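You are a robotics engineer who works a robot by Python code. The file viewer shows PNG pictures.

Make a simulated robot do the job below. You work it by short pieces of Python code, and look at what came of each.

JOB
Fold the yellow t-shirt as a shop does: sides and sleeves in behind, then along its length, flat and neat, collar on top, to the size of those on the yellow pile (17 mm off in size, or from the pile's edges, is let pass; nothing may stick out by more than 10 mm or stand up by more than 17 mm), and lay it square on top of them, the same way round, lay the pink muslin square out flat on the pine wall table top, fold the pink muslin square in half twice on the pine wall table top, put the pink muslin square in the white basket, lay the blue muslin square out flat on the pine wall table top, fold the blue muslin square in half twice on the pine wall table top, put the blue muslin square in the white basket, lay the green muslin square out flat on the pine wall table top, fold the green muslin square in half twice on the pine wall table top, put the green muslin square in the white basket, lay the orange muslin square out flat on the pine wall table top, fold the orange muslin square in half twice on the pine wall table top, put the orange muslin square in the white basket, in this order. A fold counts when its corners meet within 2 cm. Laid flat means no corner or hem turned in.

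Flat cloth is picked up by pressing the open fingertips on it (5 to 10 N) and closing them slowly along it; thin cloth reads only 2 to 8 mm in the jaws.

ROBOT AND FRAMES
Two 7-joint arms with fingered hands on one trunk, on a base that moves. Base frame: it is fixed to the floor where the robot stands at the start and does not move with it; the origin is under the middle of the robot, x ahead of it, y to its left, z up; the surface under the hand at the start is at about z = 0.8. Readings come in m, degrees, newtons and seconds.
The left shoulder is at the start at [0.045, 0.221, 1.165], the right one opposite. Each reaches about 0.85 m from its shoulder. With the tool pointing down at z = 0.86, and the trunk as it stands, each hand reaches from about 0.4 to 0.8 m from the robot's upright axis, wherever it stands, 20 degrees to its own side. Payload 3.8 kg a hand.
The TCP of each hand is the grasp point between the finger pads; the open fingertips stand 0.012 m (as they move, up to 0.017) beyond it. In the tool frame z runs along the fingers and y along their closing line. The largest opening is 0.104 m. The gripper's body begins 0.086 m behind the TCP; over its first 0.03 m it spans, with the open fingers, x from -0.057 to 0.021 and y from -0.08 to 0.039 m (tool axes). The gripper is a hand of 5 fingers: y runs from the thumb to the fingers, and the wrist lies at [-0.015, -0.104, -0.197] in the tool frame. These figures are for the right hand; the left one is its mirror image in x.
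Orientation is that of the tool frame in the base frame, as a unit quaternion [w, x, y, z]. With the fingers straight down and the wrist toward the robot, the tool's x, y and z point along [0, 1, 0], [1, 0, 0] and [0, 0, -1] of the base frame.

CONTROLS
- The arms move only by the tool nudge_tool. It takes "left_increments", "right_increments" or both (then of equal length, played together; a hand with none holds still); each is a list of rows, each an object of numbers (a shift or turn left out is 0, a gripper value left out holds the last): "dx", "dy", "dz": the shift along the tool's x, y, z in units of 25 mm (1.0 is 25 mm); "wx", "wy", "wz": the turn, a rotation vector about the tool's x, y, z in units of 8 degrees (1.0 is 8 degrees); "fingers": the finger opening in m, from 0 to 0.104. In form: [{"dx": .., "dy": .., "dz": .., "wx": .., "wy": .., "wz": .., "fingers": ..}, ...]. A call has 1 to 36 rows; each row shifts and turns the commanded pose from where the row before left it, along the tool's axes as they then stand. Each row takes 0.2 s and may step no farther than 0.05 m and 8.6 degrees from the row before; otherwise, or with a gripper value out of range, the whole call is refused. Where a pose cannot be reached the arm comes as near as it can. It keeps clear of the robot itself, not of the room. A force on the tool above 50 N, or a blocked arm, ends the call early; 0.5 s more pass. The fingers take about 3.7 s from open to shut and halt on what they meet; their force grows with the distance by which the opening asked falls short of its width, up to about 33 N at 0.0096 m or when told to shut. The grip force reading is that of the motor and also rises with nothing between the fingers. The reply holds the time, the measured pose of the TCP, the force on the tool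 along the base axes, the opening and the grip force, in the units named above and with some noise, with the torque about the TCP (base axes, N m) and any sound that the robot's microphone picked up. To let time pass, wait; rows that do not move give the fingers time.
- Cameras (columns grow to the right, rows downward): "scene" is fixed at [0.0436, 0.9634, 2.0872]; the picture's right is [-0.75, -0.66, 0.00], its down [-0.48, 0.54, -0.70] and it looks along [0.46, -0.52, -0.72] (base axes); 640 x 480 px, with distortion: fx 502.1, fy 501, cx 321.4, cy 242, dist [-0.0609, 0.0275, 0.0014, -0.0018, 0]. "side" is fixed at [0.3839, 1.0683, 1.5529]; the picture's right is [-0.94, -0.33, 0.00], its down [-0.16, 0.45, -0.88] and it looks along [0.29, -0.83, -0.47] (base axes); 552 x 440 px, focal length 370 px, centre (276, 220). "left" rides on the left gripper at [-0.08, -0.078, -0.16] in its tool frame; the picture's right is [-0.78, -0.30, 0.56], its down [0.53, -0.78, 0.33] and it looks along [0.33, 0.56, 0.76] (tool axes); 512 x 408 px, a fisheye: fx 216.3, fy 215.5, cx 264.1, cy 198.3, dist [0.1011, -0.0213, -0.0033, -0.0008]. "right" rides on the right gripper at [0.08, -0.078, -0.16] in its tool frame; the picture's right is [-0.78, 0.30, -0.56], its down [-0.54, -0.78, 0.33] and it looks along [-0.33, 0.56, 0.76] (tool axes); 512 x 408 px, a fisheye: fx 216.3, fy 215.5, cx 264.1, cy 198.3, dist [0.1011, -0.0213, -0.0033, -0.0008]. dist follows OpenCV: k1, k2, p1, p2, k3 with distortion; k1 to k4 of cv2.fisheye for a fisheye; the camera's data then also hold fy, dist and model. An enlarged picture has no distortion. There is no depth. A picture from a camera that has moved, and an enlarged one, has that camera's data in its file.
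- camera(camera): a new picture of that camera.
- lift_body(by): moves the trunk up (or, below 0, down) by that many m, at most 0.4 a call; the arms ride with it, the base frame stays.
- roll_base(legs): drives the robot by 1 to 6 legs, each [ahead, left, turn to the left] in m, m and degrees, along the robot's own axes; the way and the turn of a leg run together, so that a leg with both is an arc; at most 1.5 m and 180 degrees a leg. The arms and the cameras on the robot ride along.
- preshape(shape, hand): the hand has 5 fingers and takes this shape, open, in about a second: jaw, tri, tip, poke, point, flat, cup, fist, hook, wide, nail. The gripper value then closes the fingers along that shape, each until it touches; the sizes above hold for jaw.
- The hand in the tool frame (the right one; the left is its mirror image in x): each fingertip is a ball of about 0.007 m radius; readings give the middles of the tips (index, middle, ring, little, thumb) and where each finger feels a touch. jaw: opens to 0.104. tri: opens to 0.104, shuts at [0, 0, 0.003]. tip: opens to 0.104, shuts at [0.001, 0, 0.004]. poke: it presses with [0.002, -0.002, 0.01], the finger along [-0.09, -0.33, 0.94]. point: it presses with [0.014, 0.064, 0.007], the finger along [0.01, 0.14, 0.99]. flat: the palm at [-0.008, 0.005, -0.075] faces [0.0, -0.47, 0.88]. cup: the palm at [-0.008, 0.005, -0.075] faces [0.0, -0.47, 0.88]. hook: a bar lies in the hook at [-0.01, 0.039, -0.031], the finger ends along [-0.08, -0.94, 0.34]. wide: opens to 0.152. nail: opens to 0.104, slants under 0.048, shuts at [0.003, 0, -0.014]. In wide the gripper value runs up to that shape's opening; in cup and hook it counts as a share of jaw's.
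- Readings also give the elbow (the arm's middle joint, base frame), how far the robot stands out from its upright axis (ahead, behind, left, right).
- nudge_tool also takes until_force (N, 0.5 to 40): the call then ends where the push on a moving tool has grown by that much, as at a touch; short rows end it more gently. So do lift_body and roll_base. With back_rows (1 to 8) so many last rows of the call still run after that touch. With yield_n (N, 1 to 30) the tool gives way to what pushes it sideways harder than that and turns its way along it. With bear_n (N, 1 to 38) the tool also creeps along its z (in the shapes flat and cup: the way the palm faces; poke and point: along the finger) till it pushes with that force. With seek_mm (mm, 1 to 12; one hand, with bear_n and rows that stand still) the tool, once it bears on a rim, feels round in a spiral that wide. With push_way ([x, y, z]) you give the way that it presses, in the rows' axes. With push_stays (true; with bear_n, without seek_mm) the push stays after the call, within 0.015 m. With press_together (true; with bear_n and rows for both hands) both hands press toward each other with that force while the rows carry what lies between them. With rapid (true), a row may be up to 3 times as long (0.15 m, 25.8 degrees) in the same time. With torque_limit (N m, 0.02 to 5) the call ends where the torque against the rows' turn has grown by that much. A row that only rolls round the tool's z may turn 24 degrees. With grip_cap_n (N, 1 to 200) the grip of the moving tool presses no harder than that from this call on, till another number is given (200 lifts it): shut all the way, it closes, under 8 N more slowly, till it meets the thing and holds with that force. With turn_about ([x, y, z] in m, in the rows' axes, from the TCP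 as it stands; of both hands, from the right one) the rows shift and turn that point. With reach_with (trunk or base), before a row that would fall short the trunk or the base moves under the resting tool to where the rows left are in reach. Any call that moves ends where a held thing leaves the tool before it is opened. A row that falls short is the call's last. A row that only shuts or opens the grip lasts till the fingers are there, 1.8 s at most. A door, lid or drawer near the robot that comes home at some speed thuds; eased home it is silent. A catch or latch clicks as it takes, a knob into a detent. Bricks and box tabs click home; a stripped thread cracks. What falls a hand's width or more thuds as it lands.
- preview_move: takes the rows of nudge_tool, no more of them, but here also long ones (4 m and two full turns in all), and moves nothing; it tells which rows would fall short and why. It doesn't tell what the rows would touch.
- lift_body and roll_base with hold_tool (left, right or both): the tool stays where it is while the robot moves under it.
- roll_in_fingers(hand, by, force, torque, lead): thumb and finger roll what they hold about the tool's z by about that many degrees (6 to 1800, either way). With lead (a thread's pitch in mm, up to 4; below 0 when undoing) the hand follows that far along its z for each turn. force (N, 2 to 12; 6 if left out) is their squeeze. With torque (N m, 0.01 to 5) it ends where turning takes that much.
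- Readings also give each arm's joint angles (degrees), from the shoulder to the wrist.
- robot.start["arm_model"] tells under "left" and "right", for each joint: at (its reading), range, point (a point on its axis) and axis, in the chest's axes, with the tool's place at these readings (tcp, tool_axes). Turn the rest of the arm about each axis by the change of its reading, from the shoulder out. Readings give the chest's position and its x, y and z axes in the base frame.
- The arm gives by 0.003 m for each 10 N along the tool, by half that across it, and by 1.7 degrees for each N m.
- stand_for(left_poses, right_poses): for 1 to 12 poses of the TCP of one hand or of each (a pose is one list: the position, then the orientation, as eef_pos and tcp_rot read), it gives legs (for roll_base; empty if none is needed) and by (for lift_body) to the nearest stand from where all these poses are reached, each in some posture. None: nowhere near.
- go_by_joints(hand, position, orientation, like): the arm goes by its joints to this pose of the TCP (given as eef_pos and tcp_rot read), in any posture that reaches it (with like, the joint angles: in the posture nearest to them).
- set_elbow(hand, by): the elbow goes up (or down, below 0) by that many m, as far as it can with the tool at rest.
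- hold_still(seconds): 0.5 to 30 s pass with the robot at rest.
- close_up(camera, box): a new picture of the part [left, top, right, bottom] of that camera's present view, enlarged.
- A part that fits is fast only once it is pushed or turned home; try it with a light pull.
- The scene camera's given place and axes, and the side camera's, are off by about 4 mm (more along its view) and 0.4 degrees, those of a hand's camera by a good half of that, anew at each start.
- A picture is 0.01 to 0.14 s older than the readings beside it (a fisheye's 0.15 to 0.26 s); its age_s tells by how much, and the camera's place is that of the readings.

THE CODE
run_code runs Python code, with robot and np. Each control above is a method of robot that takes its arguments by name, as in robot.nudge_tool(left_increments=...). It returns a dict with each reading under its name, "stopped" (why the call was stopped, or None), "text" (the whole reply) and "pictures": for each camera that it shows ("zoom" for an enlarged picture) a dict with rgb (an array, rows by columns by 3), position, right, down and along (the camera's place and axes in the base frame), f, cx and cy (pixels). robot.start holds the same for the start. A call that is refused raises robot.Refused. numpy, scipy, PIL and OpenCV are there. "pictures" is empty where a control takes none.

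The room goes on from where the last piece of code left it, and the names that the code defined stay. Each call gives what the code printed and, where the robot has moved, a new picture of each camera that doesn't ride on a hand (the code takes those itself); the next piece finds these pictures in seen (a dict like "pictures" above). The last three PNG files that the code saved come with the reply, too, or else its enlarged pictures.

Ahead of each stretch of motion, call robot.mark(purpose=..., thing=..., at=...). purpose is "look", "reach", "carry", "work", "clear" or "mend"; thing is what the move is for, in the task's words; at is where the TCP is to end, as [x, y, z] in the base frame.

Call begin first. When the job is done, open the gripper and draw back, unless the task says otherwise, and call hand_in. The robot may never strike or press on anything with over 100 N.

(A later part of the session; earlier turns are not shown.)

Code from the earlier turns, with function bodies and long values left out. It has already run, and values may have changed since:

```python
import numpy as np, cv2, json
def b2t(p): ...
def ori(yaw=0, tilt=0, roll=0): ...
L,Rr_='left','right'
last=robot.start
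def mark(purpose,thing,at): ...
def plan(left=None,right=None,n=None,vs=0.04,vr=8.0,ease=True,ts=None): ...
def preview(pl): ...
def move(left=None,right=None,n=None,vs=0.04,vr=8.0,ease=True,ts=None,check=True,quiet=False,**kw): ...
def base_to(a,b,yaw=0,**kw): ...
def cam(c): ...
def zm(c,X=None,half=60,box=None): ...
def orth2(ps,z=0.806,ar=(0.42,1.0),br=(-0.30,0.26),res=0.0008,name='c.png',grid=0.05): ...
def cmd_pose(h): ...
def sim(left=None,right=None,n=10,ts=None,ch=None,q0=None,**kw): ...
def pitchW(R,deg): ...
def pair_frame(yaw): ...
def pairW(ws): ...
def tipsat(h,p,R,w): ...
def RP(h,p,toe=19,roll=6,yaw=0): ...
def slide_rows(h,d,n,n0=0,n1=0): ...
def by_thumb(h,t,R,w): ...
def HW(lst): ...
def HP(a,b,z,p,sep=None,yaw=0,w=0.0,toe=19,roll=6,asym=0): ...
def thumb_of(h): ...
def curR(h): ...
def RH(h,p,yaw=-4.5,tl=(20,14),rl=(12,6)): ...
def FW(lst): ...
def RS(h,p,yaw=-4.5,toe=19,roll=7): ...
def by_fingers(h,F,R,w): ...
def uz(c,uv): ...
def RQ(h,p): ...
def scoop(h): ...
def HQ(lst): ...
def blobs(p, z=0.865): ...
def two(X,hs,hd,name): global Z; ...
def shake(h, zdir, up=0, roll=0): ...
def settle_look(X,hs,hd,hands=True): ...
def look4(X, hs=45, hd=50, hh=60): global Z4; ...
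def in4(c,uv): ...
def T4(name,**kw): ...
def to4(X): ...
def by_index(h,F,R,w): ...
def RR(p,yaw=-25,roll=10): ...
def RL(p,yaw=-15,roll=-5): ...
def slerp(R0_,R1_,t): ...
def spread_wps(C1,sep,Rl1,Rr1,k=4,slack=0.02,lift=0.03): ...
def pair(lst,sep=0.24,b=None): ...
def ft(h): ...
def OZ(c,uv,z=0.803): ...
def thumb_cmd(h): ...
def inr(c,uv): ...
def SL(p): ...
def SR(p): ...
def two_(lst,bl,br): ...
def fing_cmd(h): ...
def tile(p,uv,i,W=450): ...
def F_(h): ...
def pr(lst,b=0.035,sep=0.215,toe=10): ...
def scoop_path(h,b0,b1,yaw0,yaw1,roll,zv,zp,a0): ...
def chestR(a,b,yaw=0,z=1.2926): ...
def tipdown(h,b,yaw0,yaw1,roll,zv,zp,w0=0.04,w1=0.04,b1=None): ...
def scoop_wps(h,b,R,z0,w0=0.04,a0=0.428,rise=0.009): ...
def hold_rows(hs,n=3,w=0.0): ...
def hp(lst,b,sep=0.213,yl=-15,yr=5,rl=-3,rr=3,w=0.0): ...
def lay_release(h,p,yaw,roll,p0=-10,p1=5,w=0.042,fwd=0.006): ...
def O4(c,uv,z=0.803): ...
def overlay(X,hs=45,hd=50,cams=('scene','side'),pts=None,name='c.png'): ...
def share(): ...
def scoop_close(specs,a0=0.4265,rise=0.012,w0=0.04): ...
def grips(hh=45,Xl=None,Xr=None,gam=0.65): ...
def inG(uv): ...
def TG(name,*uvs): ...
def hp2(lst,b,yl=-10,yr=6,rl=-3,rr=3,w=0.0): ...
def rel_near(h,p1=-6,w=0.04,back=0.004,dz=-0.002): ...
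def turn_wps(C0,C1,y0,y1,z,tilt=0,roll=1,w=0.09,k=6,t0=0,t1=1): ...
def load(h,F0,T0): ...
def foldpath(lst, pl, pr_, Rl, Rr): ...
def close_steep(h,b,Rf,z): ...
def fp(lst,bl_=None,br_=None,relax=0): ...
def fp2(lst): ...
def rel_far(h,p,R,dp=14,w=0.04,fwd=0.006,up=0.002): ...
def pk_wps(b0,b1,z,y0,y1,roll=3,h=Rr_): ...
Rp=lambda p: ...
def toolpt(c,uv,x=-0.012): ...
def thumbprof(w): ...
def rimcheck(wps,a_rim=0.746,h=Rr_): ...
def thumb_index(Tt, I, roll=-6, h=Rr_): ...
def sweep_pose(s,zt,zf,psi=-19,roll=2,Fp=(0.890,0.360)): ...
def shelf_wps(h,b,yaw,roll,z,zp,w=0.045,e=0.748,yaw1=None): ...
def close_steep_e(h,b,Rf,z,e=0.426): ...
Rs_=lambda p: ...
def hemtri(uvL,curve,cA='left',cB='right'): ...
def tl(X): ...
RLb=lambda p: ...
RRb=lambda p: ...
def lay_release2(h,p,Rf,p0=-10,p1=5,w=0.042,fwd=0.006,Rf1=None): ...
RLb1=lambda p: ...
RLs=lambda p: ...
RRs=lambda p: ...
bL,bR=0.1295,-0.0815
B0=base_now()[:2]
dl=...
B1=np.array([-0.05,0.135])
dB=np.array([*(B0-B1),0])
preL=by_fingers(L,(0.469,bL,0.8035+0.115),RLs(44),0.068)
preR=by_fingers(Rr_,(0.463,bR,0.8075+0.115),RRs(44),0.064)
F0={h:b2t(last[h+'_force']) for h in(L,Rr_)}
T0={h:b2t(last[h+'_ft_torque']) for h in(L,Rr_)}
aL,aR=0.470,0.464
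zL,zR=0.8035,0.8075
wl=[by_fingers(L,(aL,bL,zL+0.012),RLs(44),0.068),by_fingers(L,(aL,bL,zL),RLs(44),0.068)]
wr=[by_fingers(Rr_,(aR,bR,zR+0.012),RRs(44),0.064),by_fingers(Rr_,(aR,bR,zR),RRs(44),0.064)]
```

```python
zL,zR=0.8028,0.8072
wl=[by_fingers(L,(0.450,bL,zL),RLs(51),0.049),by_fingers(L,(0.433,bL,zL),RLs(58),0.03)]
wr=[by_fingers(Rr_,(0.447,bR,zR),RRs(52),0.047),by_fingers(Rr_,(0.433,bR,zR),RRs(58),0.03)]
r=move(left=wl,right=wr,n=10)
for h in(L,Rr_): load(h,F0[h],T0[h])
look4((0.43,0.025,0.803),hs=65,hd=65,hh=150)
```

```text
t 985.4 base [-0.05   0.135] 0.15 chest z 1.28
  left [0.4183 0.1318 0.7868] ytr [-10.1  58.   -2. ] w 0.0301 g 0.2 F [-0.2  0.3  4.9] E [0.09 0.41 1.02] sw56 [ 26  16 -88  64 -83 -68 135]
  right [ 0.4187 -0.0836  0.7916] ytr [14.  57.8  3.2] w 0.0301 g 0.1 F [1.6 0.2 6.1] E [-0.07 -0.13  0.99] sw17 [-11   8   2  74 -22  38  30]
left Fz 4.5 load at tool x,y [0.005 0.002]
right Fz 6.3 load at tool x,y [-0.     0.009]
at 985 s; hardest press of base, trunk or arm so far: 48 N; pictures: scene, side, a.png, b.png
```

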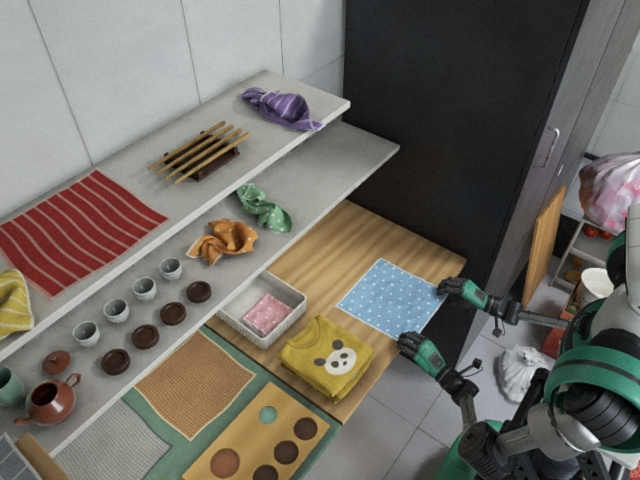

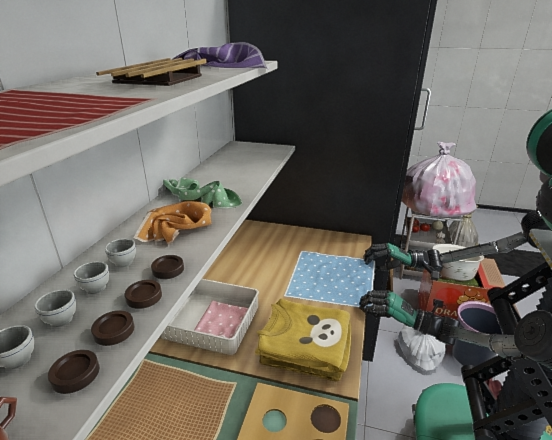

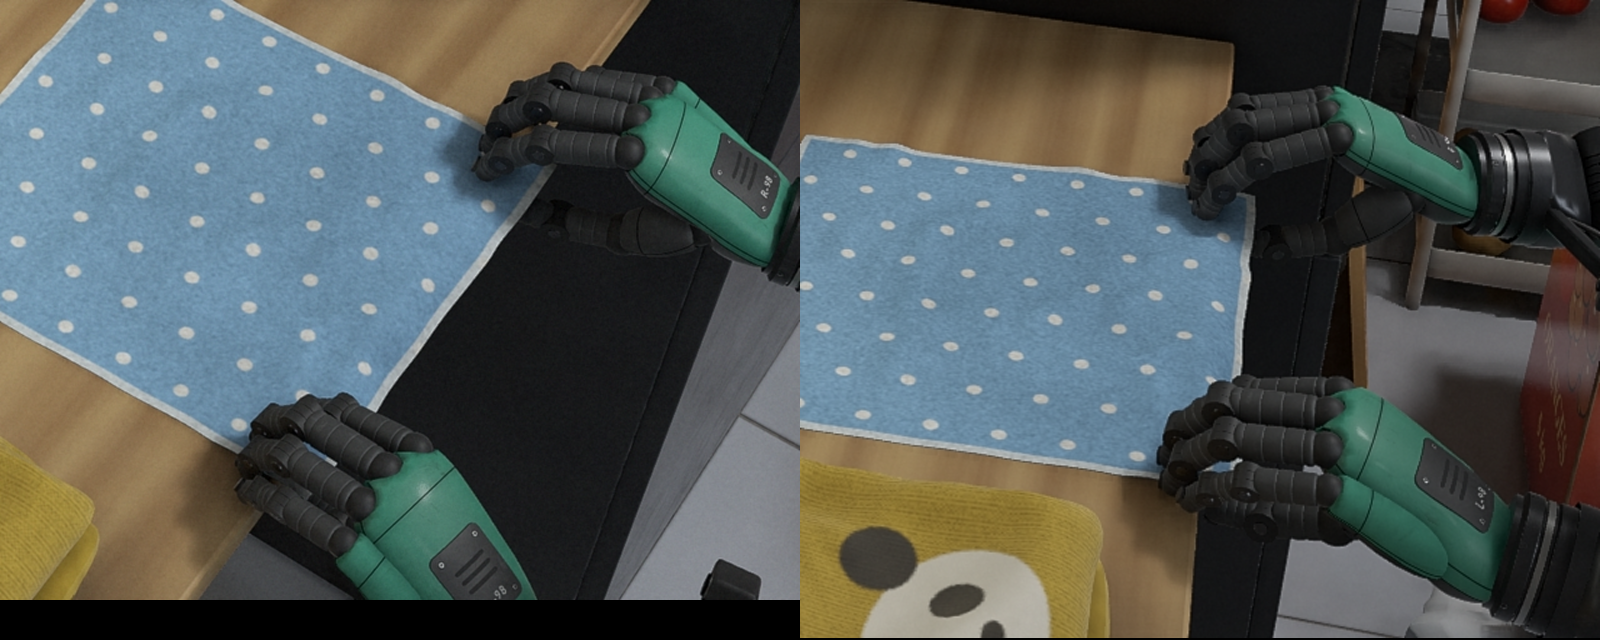

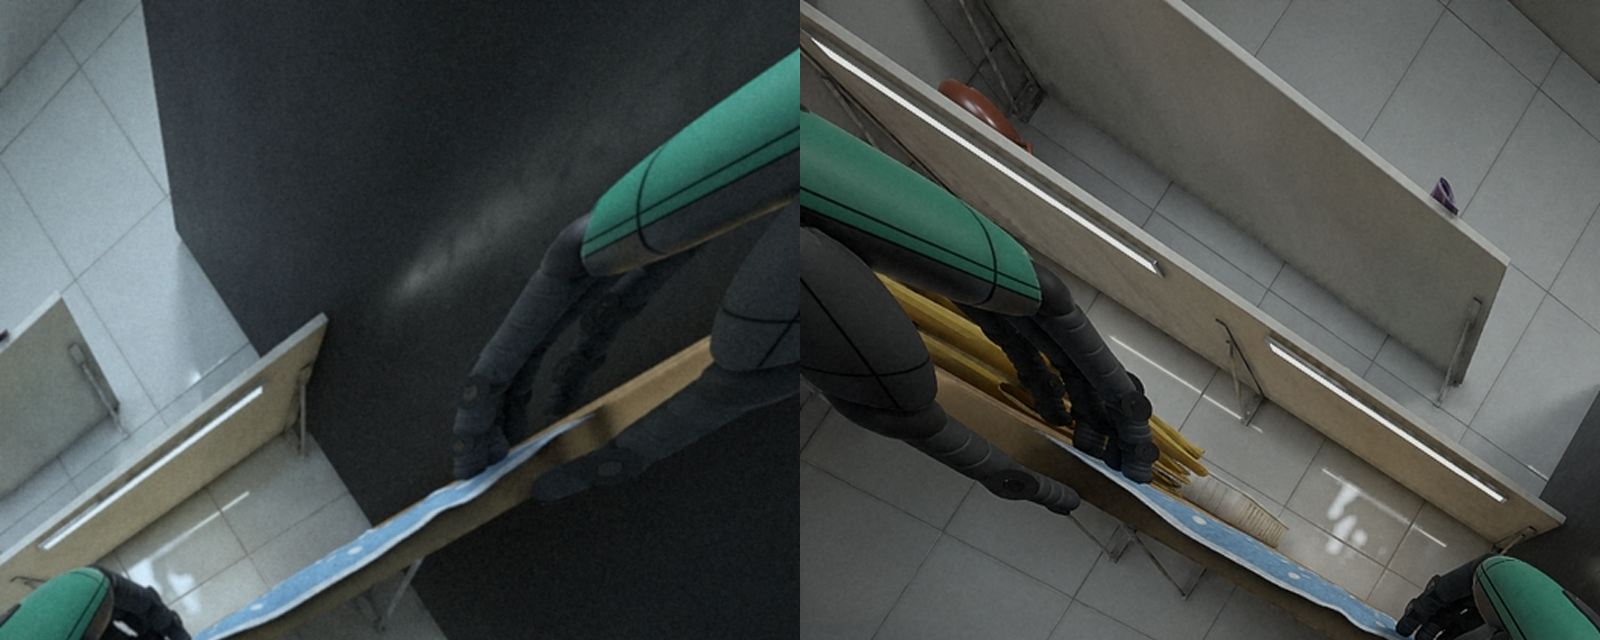

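```python
wl=close_steep(L,bL,RLs,0.8035); wl+=[wl[-1]]; wr=close_steep(Rr_,bR,RRs,0.808); wr+=[wr[-1]]
r=move(left=wl,right=wr,n=12,ease=False,ts=[2/12,4/12,6/12,8/12,10/12,1])
grips(45)
orth2([zm('scene',(0.55,0.025,0.803),75)],0.803,(0.38,0.72),(-0.15,0.20),0.0005,grid=0.02) if False else None
look4((0.54,0.025,0.803),hs=80,hd=85,hh=150)
```

```text
t 988.3 base [-0.05   0.135] 0.15 chest z 1.279
  left [0.4183 0.1301 0.816 ] ytr [-9.6 50.  -2.2] w 0.0018 g 14.3 F [-0.8  0.1  0.4] E [0.09 0.45 1.03] sw54 [ 27  24 -84  82 -70 -62 120]
  right [ 0.4173 -0.0833  0.8198] ytr [13.7 49.8  3.1] w 0.0066 g 13.8 F [ 0.1 -0.2 -0.3] E [-0.09 -0.16  1.  ] sw26 [-17  15  -2  90 -23  19  38]
at 989 s; hardest press of base, trunk or arm so far: 48 N; pictures: scene, side, c.png, a.png, b.png
```

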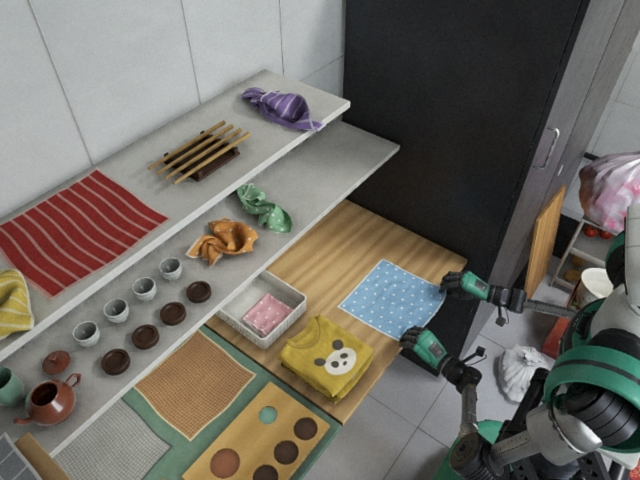

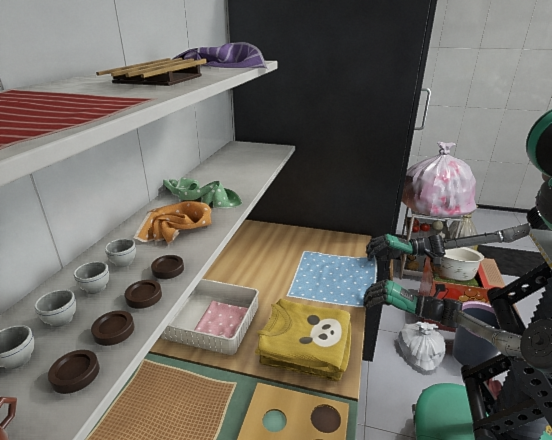

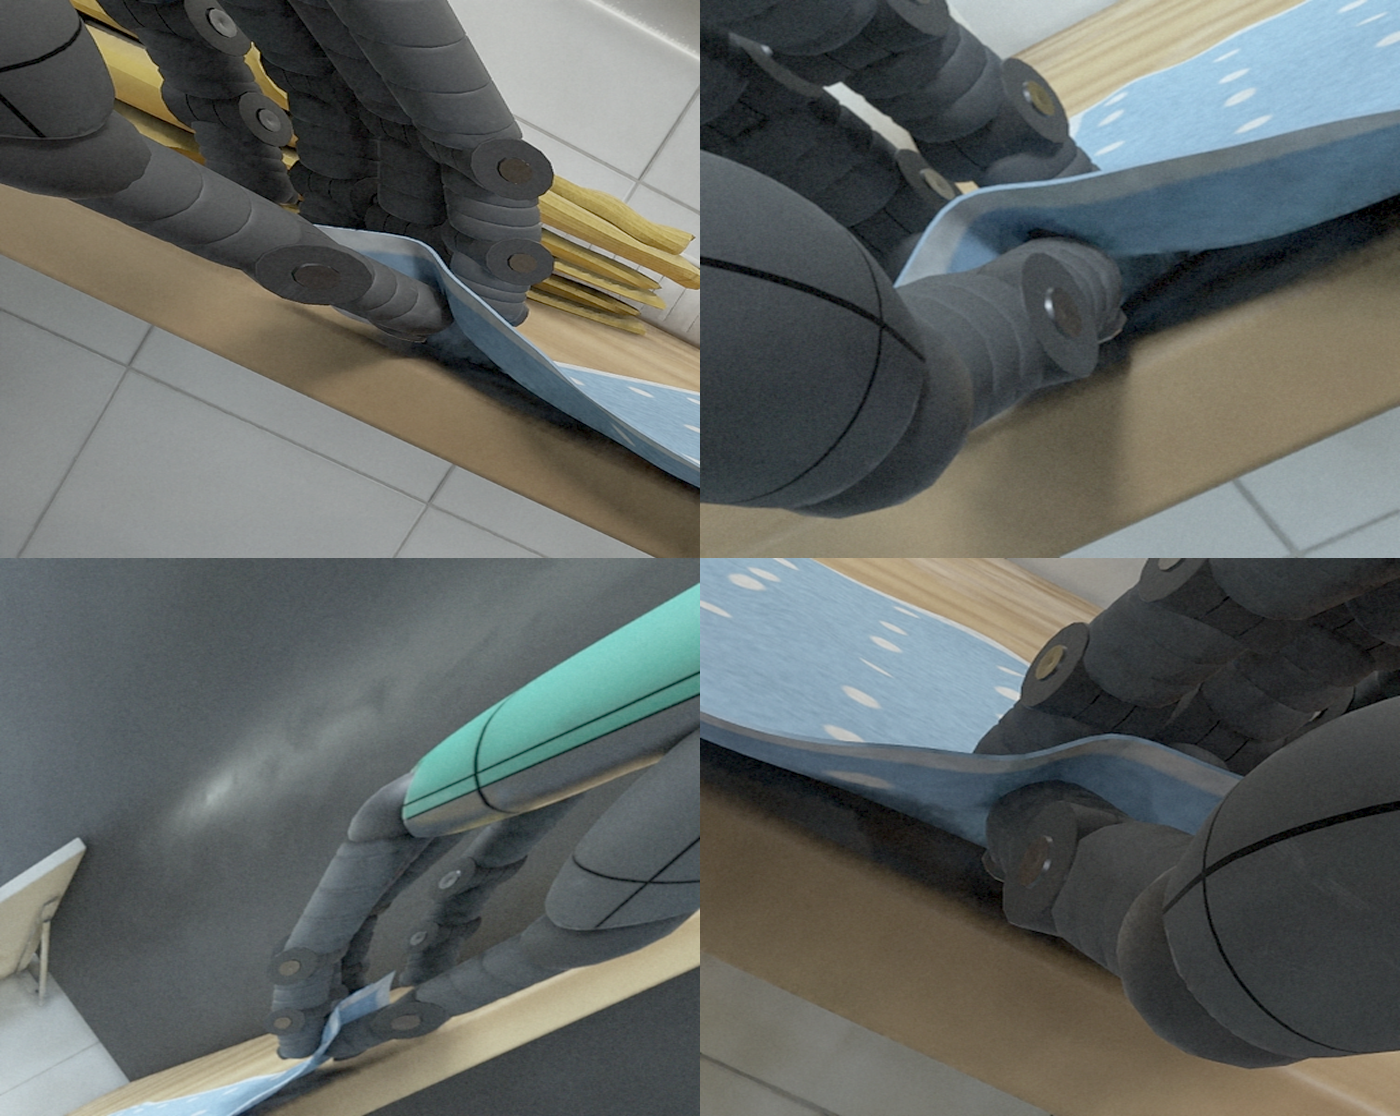

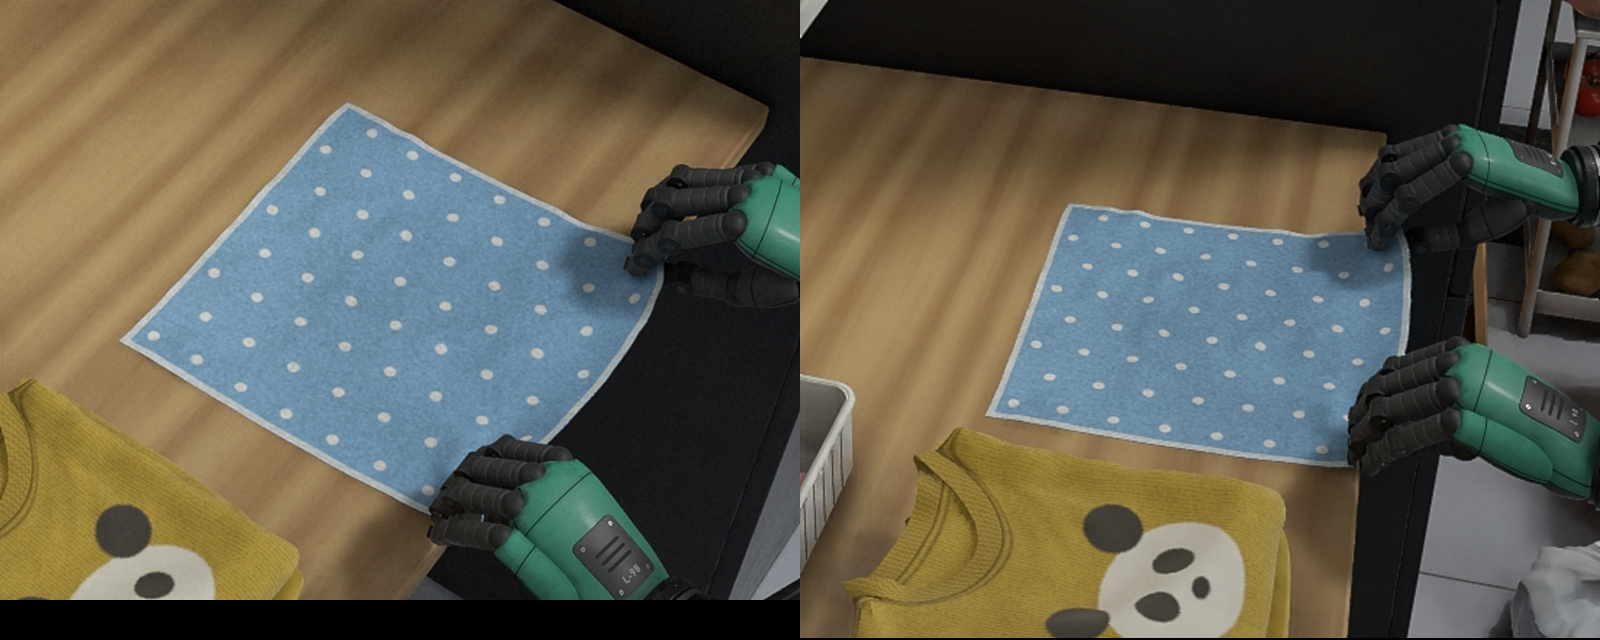

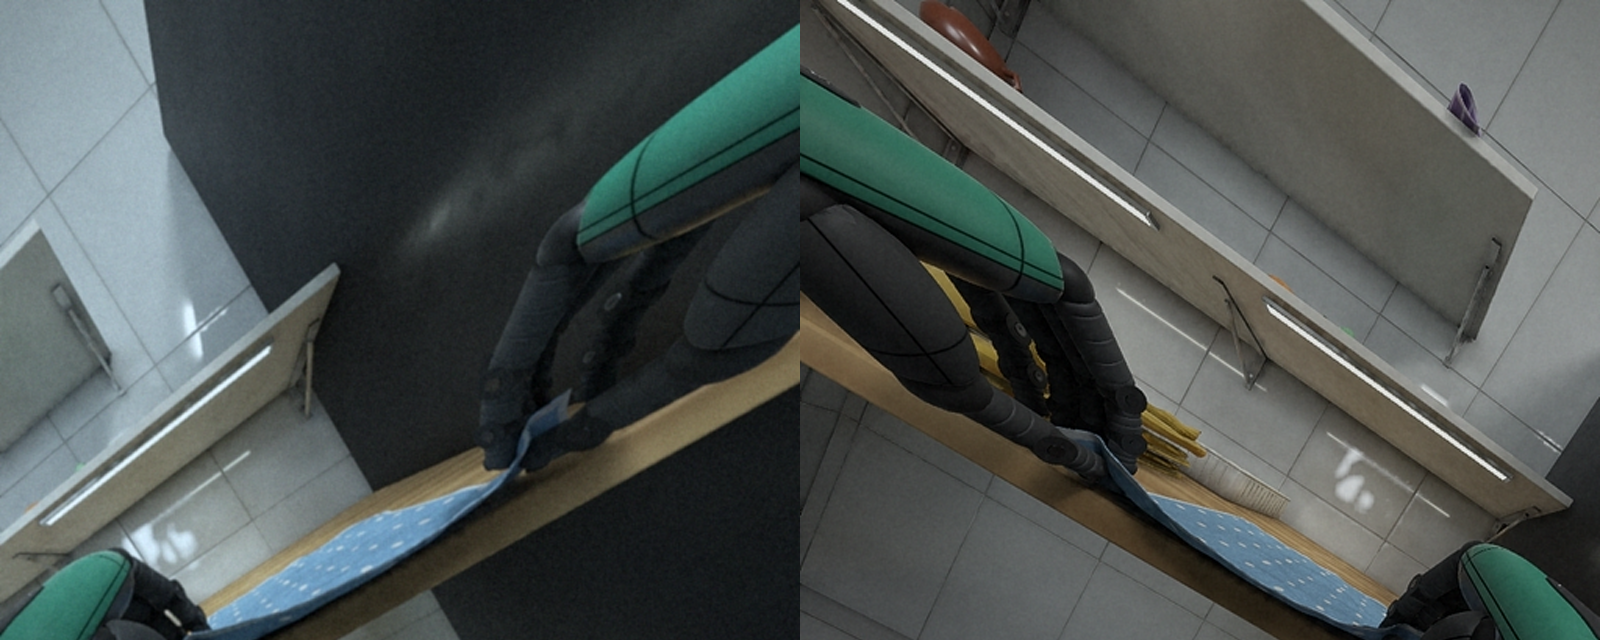

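```python
O4('scene',(121,341)); O4('scene',(347,103))
Rl_s,Rr_s=cmd_pose(L)[1],cmd_pose(Rr_)[1]; PL=(cmd_pose(L)[0][1],-0.002); PR=(cmd_pose(Rr_)[0][1],0.002)
print(PL,PR)
def f1(lst):
    out=dict(left=[],right=[])
    for a,z,p,db,ds in lst:
        for h,R,(b,dz),s in((L,Rl_s,PL,1),(Rr_,Rr_s,PR,-1)):
            aa_=a[0 if h==L else 1] if np.ndim(a) else a
            out[h].append(((aa_,b+db+s*ds/2,z+dz),pitchW(R,p-50),0.0))
    return out
W=f1([(0.424,0.86,42,0,0),(0.430,0.905,30,0,0),(0.440,0.938,18,0,0.001)])
e=sim(n=12,**W)
W2=f1([(0.49,0.915,3,0.002,0.001),(0.535,0.875,-10,0.004,0.002),(0.565,0.842,-16,0.005,0.002),(0.57,0.828,-10,0.005,0.002)])
e2=sim(n=14,q0=e[3],**W2)
```

```text
scene (121, 341) [0.665  0.1617 0.803 ]
scene (347, 103) [ 0.6615 -0.1012  0.803 ]
(np.float64(0.1301490959231154), -0.002) (np.float64(-0.0832905112246056), 0.002)
err {'left': 0, 'right': 0} arm-arm (0.081, 'cam', 'cam', 8) {}
   left [ 42.  31. -70. 110.  -1. -67.  75.] sw57 E [0.15 0.48 1.08]
   right [ 10.  61. -31. 117.  24. -36.  50.] sw71 E [ 0.02 -0.34  1.13]
err {'left': 0.0001, 'right': 0.0001} arm-arm (0.082, 'cam', 'cam', 4) {}
   left [ 59.   0. -64.  34.  45. -48.  33.] sw56 E [0.22 0.33 1.13]
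   right [ 51.  25. -47.  47.  60. -51.   6.] sw55 E [ 0.19 -0.19  1.11]
at 989 s; hardest press of base, trunk or arm so far: 48 N; pictures: none, as the robot has not moved
```

```python
mark('work','blue muslin square',(0.57,0.13,0.828))
r=move(n=11,**W)
look4((0.52,0.025,0.83),hs=80,hd=85,hh=150)
```

```text
t 991.1 base [-0.05   0.135] 0.15 chest z 1.279
  left [0.4403 0.1304 0.9354] ytr [-7.3 18.1 -6.9] w 0.0018 g 14.2 F [-0.1  0.4  0.4] E [0.15 0.48 1.08] sw56 [ 41  31 -70 110  -1 -66  74]
  right [ 0.44   -0.0835  0.9394] ytr [10.  18.3  9.9] w 0.0056 g 14.4 F [ 0.1  0.1 -0.1] E [ 0.02 -0.33  1.13] sw71 [ 10  61 -31 117  24 -36  50]
at 992 s; hardest press of base, trunk or arm so far: 48 N; pictures: scene, side, a.png, b.png
```

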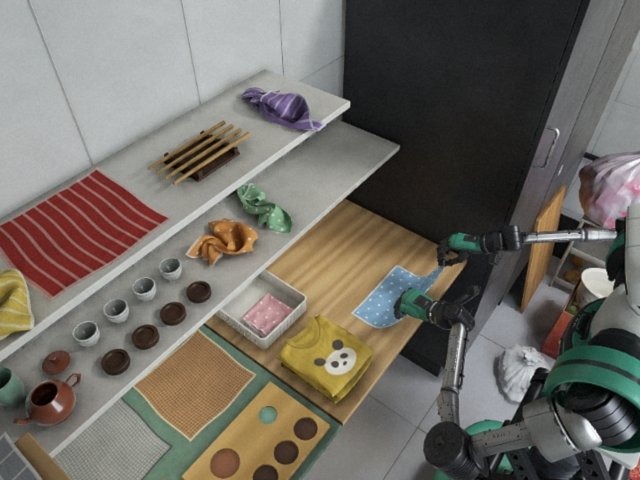

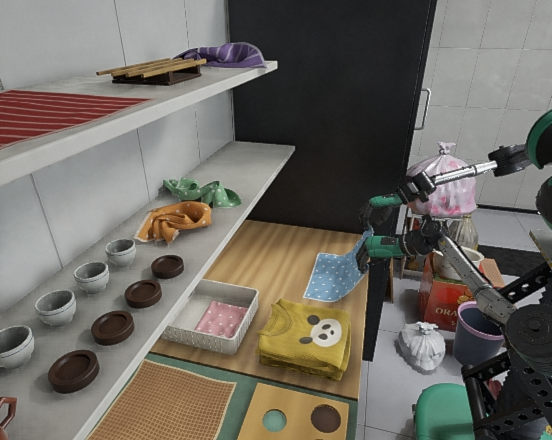

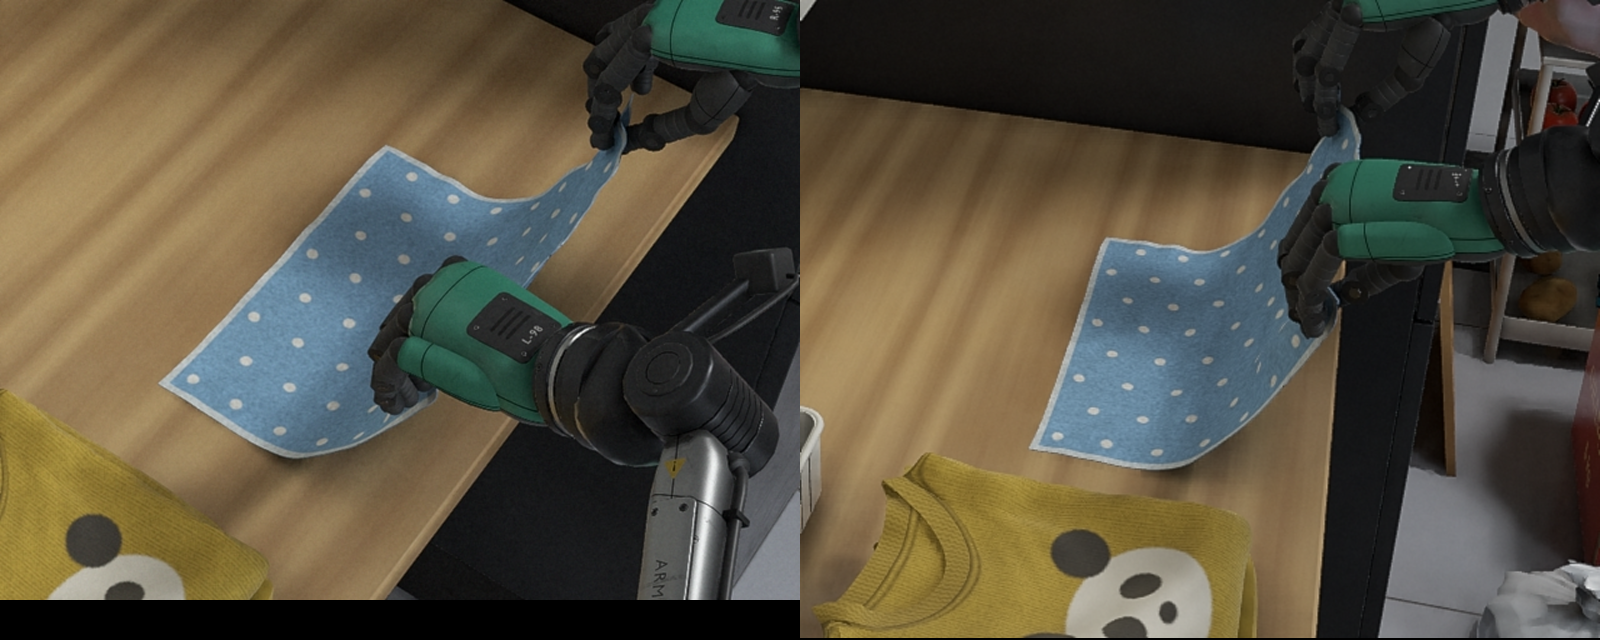

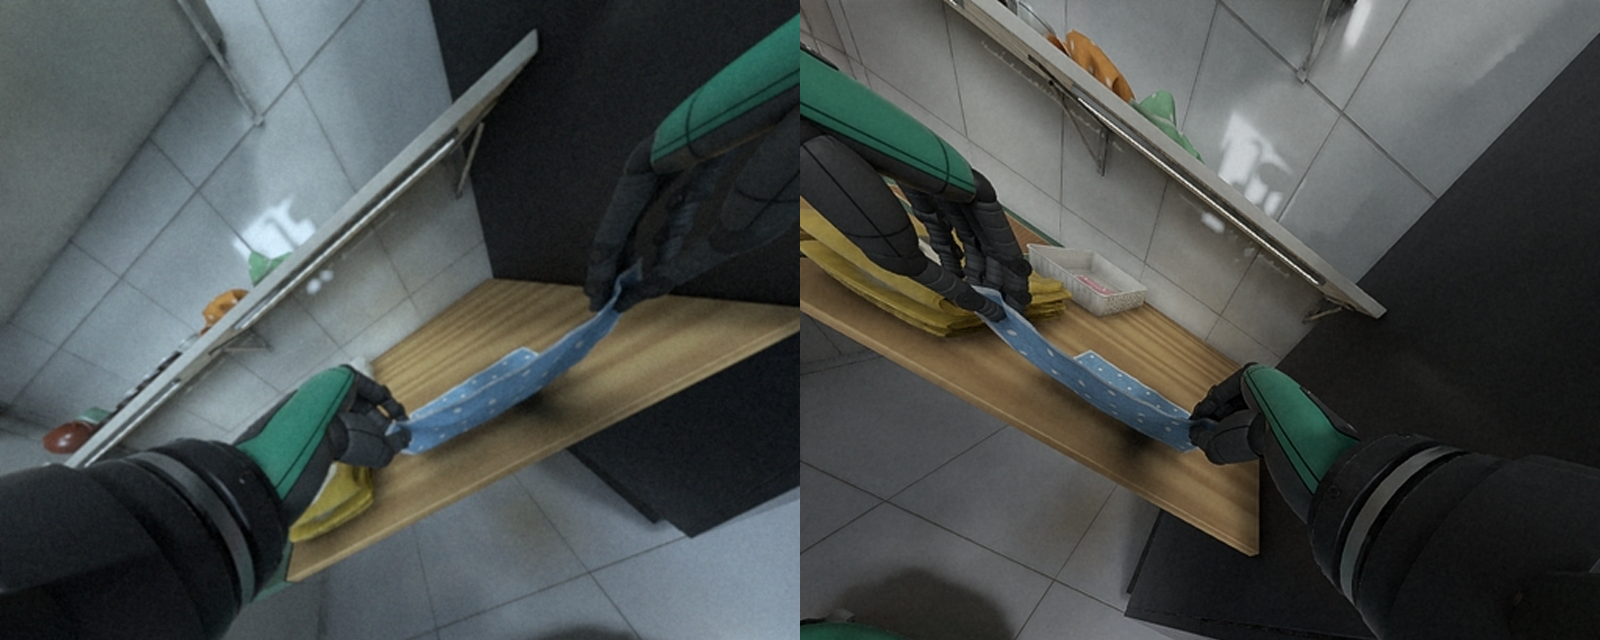

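```python
FL=O4('scene',(159,384)); FR=O4('scene',(386,145)); O4('side',(1030,449)); O4('side',(1105,239))
for a in (0.575,0.585):
    W2=f1([(0.49,0.925,5,0.002,0.003),(0.54,0.885,-6,0.004,0.004),(a-0.004,0.845,-13,0.005,0.005),(a,0.828,-9,0.005,0.005)])
    e2=sim(n=14,**W2); print(preview(plan(n=14,**W2))[:300])
```

```text
scene (159, 384) [0.6154 0.1566 0.803 ]
scene (386, 145) [ 0.6075 -0.1049  0.803 ]
side (1030, 449) [0.6156 0.1579 0.803 ]
side (1105, 239) [ 0.6083 -0.1015  0.803 ]
err {'left': 0.0001, 'right': 0} arm-arm (0.082, 'cam', 'cam', 0) {}
   left [ 59.  -0. -64.  32.  44. -47.  33.] sw55 E [0.22 0.33 1.13]
   right [ 51.  25. -47.  46.  60. -50.   5.] sw54 E [ 0.19 -0.19  1.11]
every row is in reach
err {'left': 0.0001, 'right': 0.0001} arm-arm (0.082, 'cam', 'cam', 0) {}
   left [ 62.  -6. -62.  20.  48. -43.  26.] sw54 E [0.23 0.3  1.15]
   right [ 53.  22. -47.  39.  61. -49.   1.] sw53 E [ 0.2  -0.17  1.12]
every row is in reach
at 992 s; hardest press of base, trunk or arm so far: 48 N; pictures: scene, side
```

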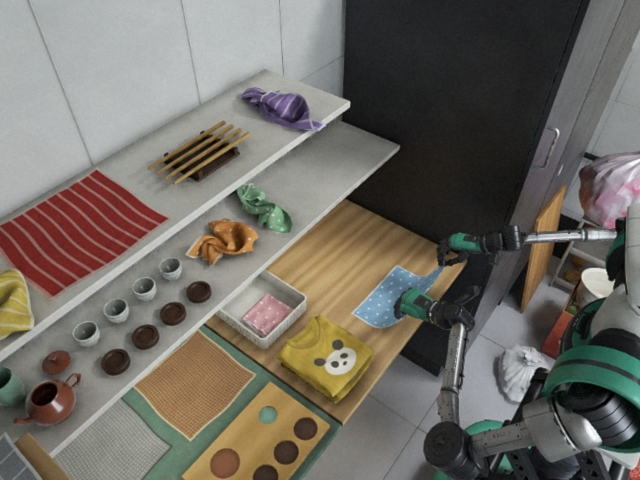

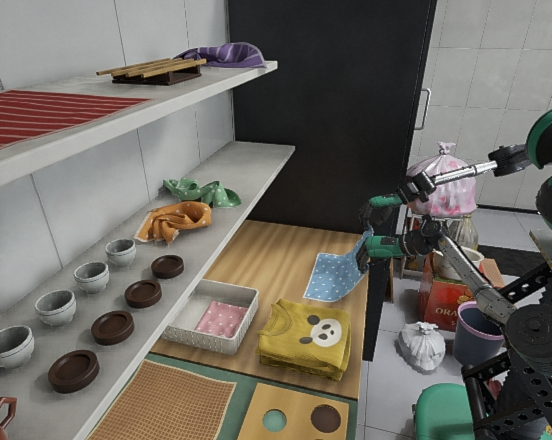

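```python
W2=f1([((0.482,0.479),0.926,6,0.002,0.003),((0.532,0.527),0.895,-5,0.004,0.004),((0.566,0.559),0.862,-11,0.005,0.005),((0.580,0.573),0.840,-12,0.005,0.005)])
r=move(n=14,**W2)
look4((0.55,0.025,0.82),hs=75,hd=80,hh=150)
```

```text
t 994.8 base [-0.05   0.135] 0.15 chest z 1.28
  left [0.5797 0.1381 0.8378] ytr [ -2.6 -12.   -9.2] w 0.0018 g 14.1 F [ 0.8 -0.4  0.2] E [0.23 0.3  1.15] sw52 [ 63  -5 -60  23  47 -48  26]
  right [ 0.5726 -0.0805  0.8422] ytr [  3.8 -12.3  13.5] w 0.0 g 2.7 F [ 0.1  0.5 -0.1] E [ 0.2  -0.18  1.12] sw53 [ 53  24 -46  44  60 -55   5]
at 1001 s; hardest press of base, trunk or arm so far: 48 N; pictures: scene, side, a.png, b.png
```

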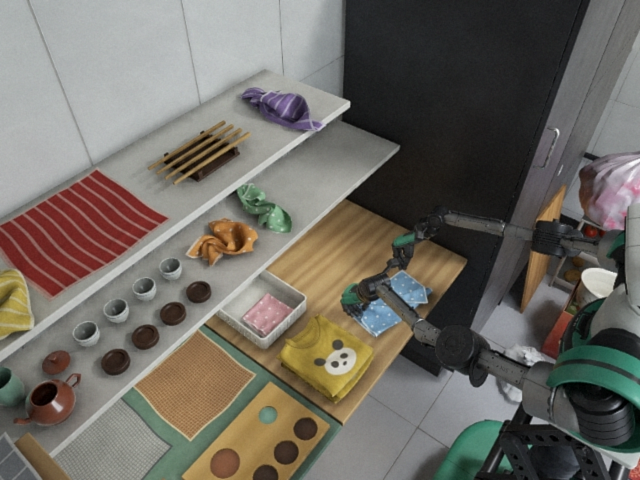

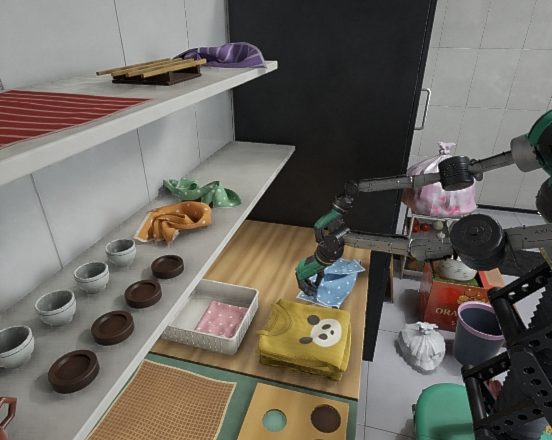

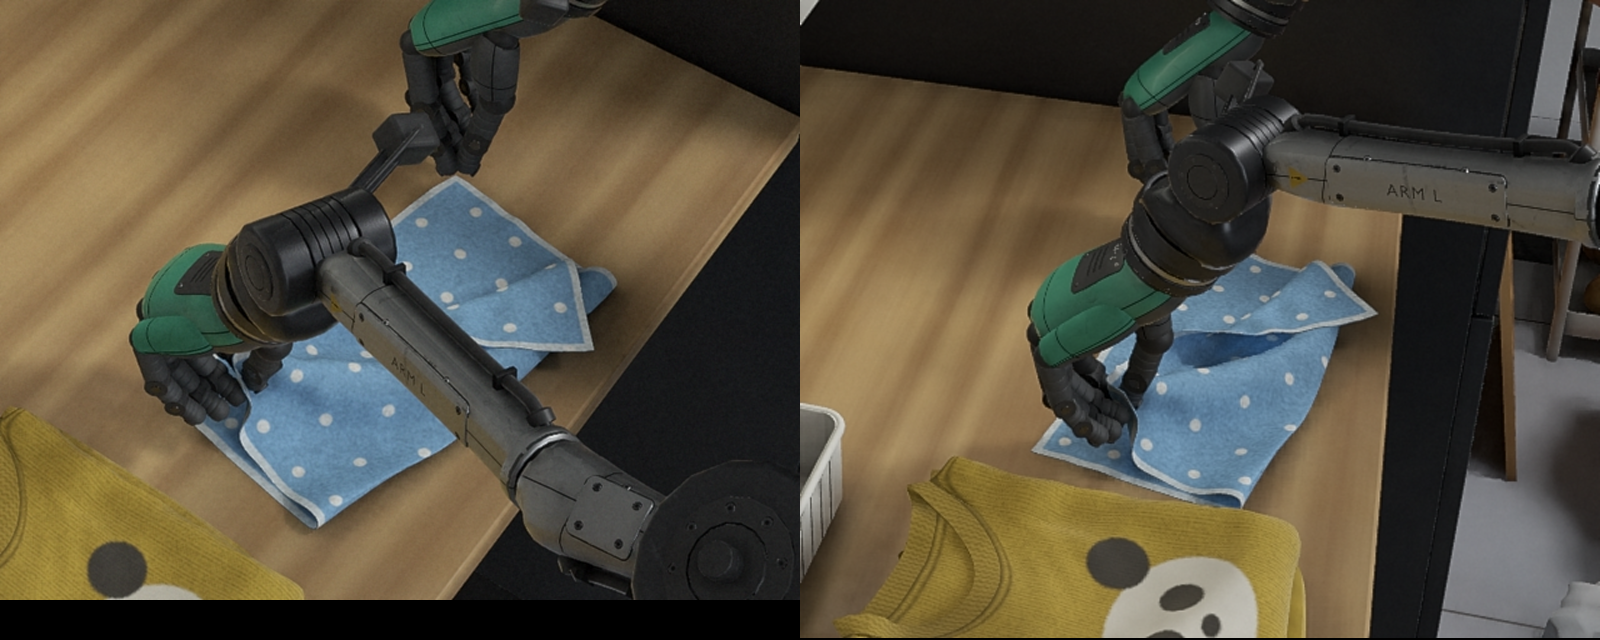

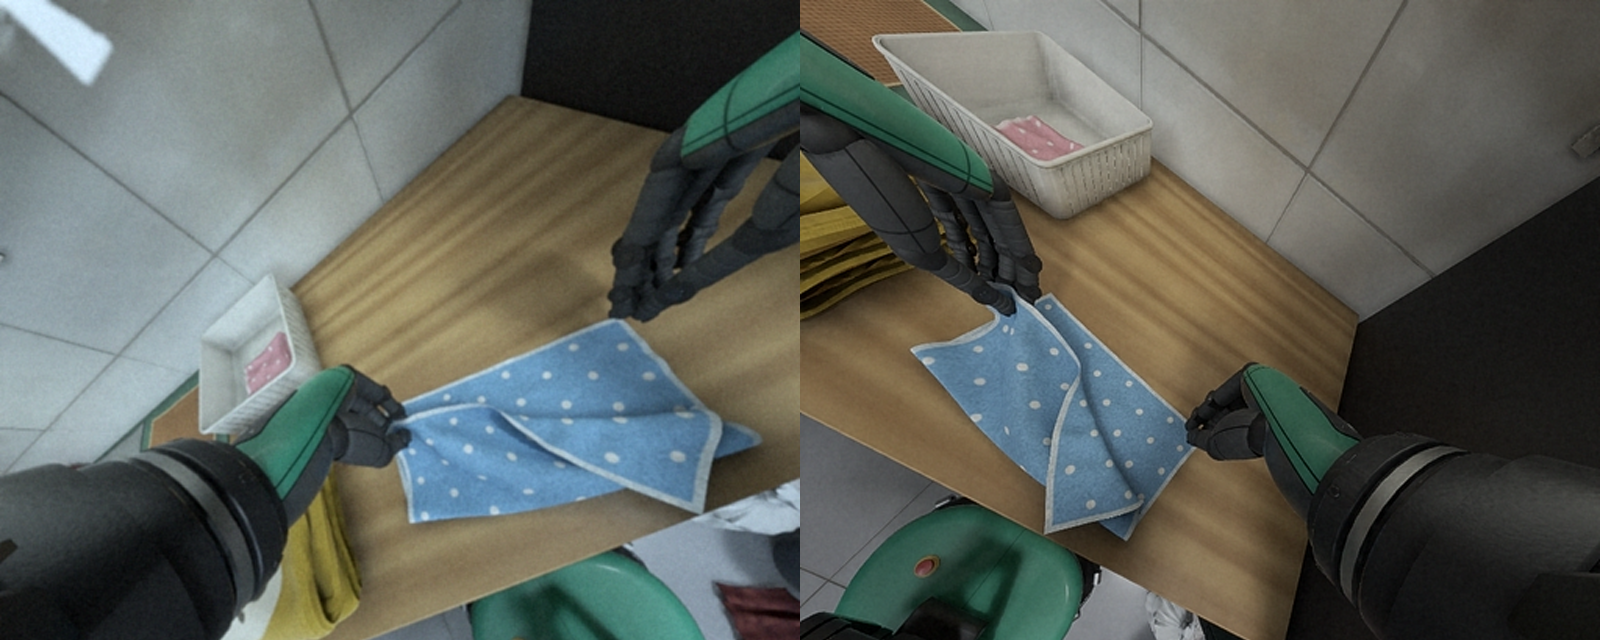

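```python
C=T4('NR',scene=(594,350),side=(1378,314),left=(703,513),right=(1046,533))
T4('side hem bend',scene=(572,261),side=(1316,262),left=(718,418),right=(1143,500))
T4('fold right',scene=(614,283),left=(762,440),right=(1125,541))
T4('fold left',scene=(318,528),side=(1241,507),left=(409,522),right=(910,349))
O4('scene',(457,175)); O4('side',(1031,451))
look4(C+np.array([0.03,0,0]),hs=40,hd=45,hh=55)
```

```text
NR [ 0.4369 -0.0136  0.8212] [array([ 1.5, -0.4]), array([ 0.6, -0.4]), array([-3.8, -2. ]), array([-0.9,  0.5])]
side hem bend [ 0.4833 -0.0694  0.8166] [array([ 0.4, -0.8]), array([-0.9,  0.6]), array([-6.6, -5.8]), array([-3.9,  5. ])]
fold right [ 0.4548 -0.0755  0.8123] [array([ 2.4, -2.1]), array([-3.9,  0. ]), array([-0.4, -0.2])]
fold left [0.5037 0.1854 0.8085] [array([ 0.3, -0.5]), array([0.9, 0.2]), array([-0.8, -0.4]), array([0.4, 0.5])]
scene (457, 175) [ 0.5809 -0.097   0.803 ]
side (1031, 451) [0.6356 0.1621 0.803 ]
at 1008 s; hardest press of base, trunk or arm so far: 48 N; pictures: a.png, b.png
```

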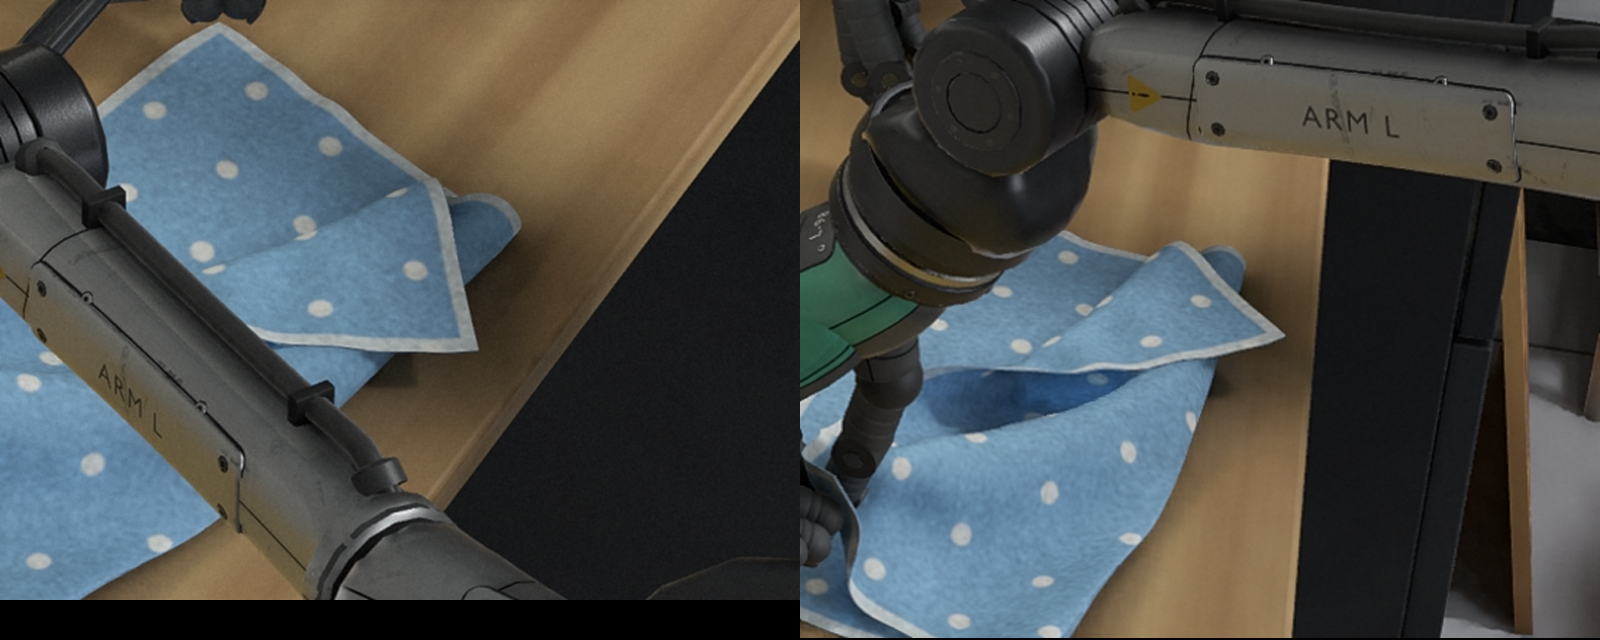

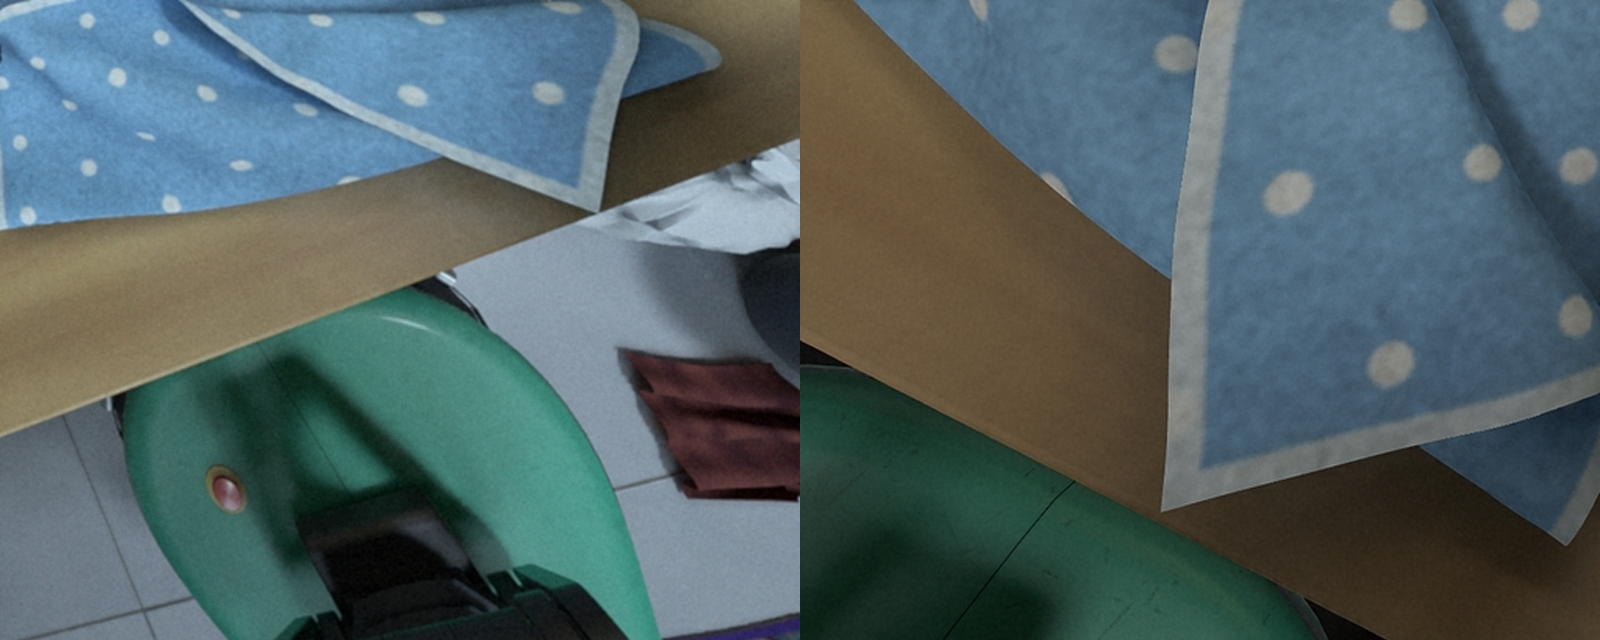

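```python
for yaw,p in [(-28,28),(-20,36),(-12,40),(-20,28),(-10,32)]:
    Rq=ori(yaw,p,3); print(yaw,p)
    wr=[((0.53,-0.06,0.875),slerp(cmd_pose(Rr_)[1],Rq,0.4),0.03),by_thumb(Rr_,(0.42,-0.010,0.835),Rq,0.045),by_thumb(Rr_,(0.42,-0.010,0.810),Rq,0.045),by_thumb(Rr_,(0.462,-0.015,0.815),Rq,0.045)]
    e=sim(right=wr,n=20,ts=[0.3,0.7,0.85,1])
```

```text
-28 28
Traceback (most recent call last):
  File "code433", line 3, in <module>
    wr=[((0.53,-0.06,0.875),slerp(cmd_pose(Rr_)[1],Rq,0.4),0.03),by_thumb(Rr_,(0.42,-0.010,0.835),Rq,0.045),by_thumb(Rr_,(0.42,-0.010,0.810),Rq,0.045),by_thumb(Rr_,(0.462,-0.015,0.815),Rq,0.045)]
                                  ~~~~~~~~^^^^^
  File "code30", line 3, in cmd_pose
    p,R=pose(h); F=b2t(last[h+'_force'])
        ~~~~^^^
  File "code13", line 13, in pose
    return b2t(r[h+'_eef_pos']), RT.T@Rq(r[h+'_tcp_rot'])
                                      ~~^^^^^^^^^^^^^^^^^
TypeError: 'numpy.ndarray' object is not callable
at 1008 s; hardest press of base, trunk or arm so far: 48 N; pictures: none, as the robot has not moved
```

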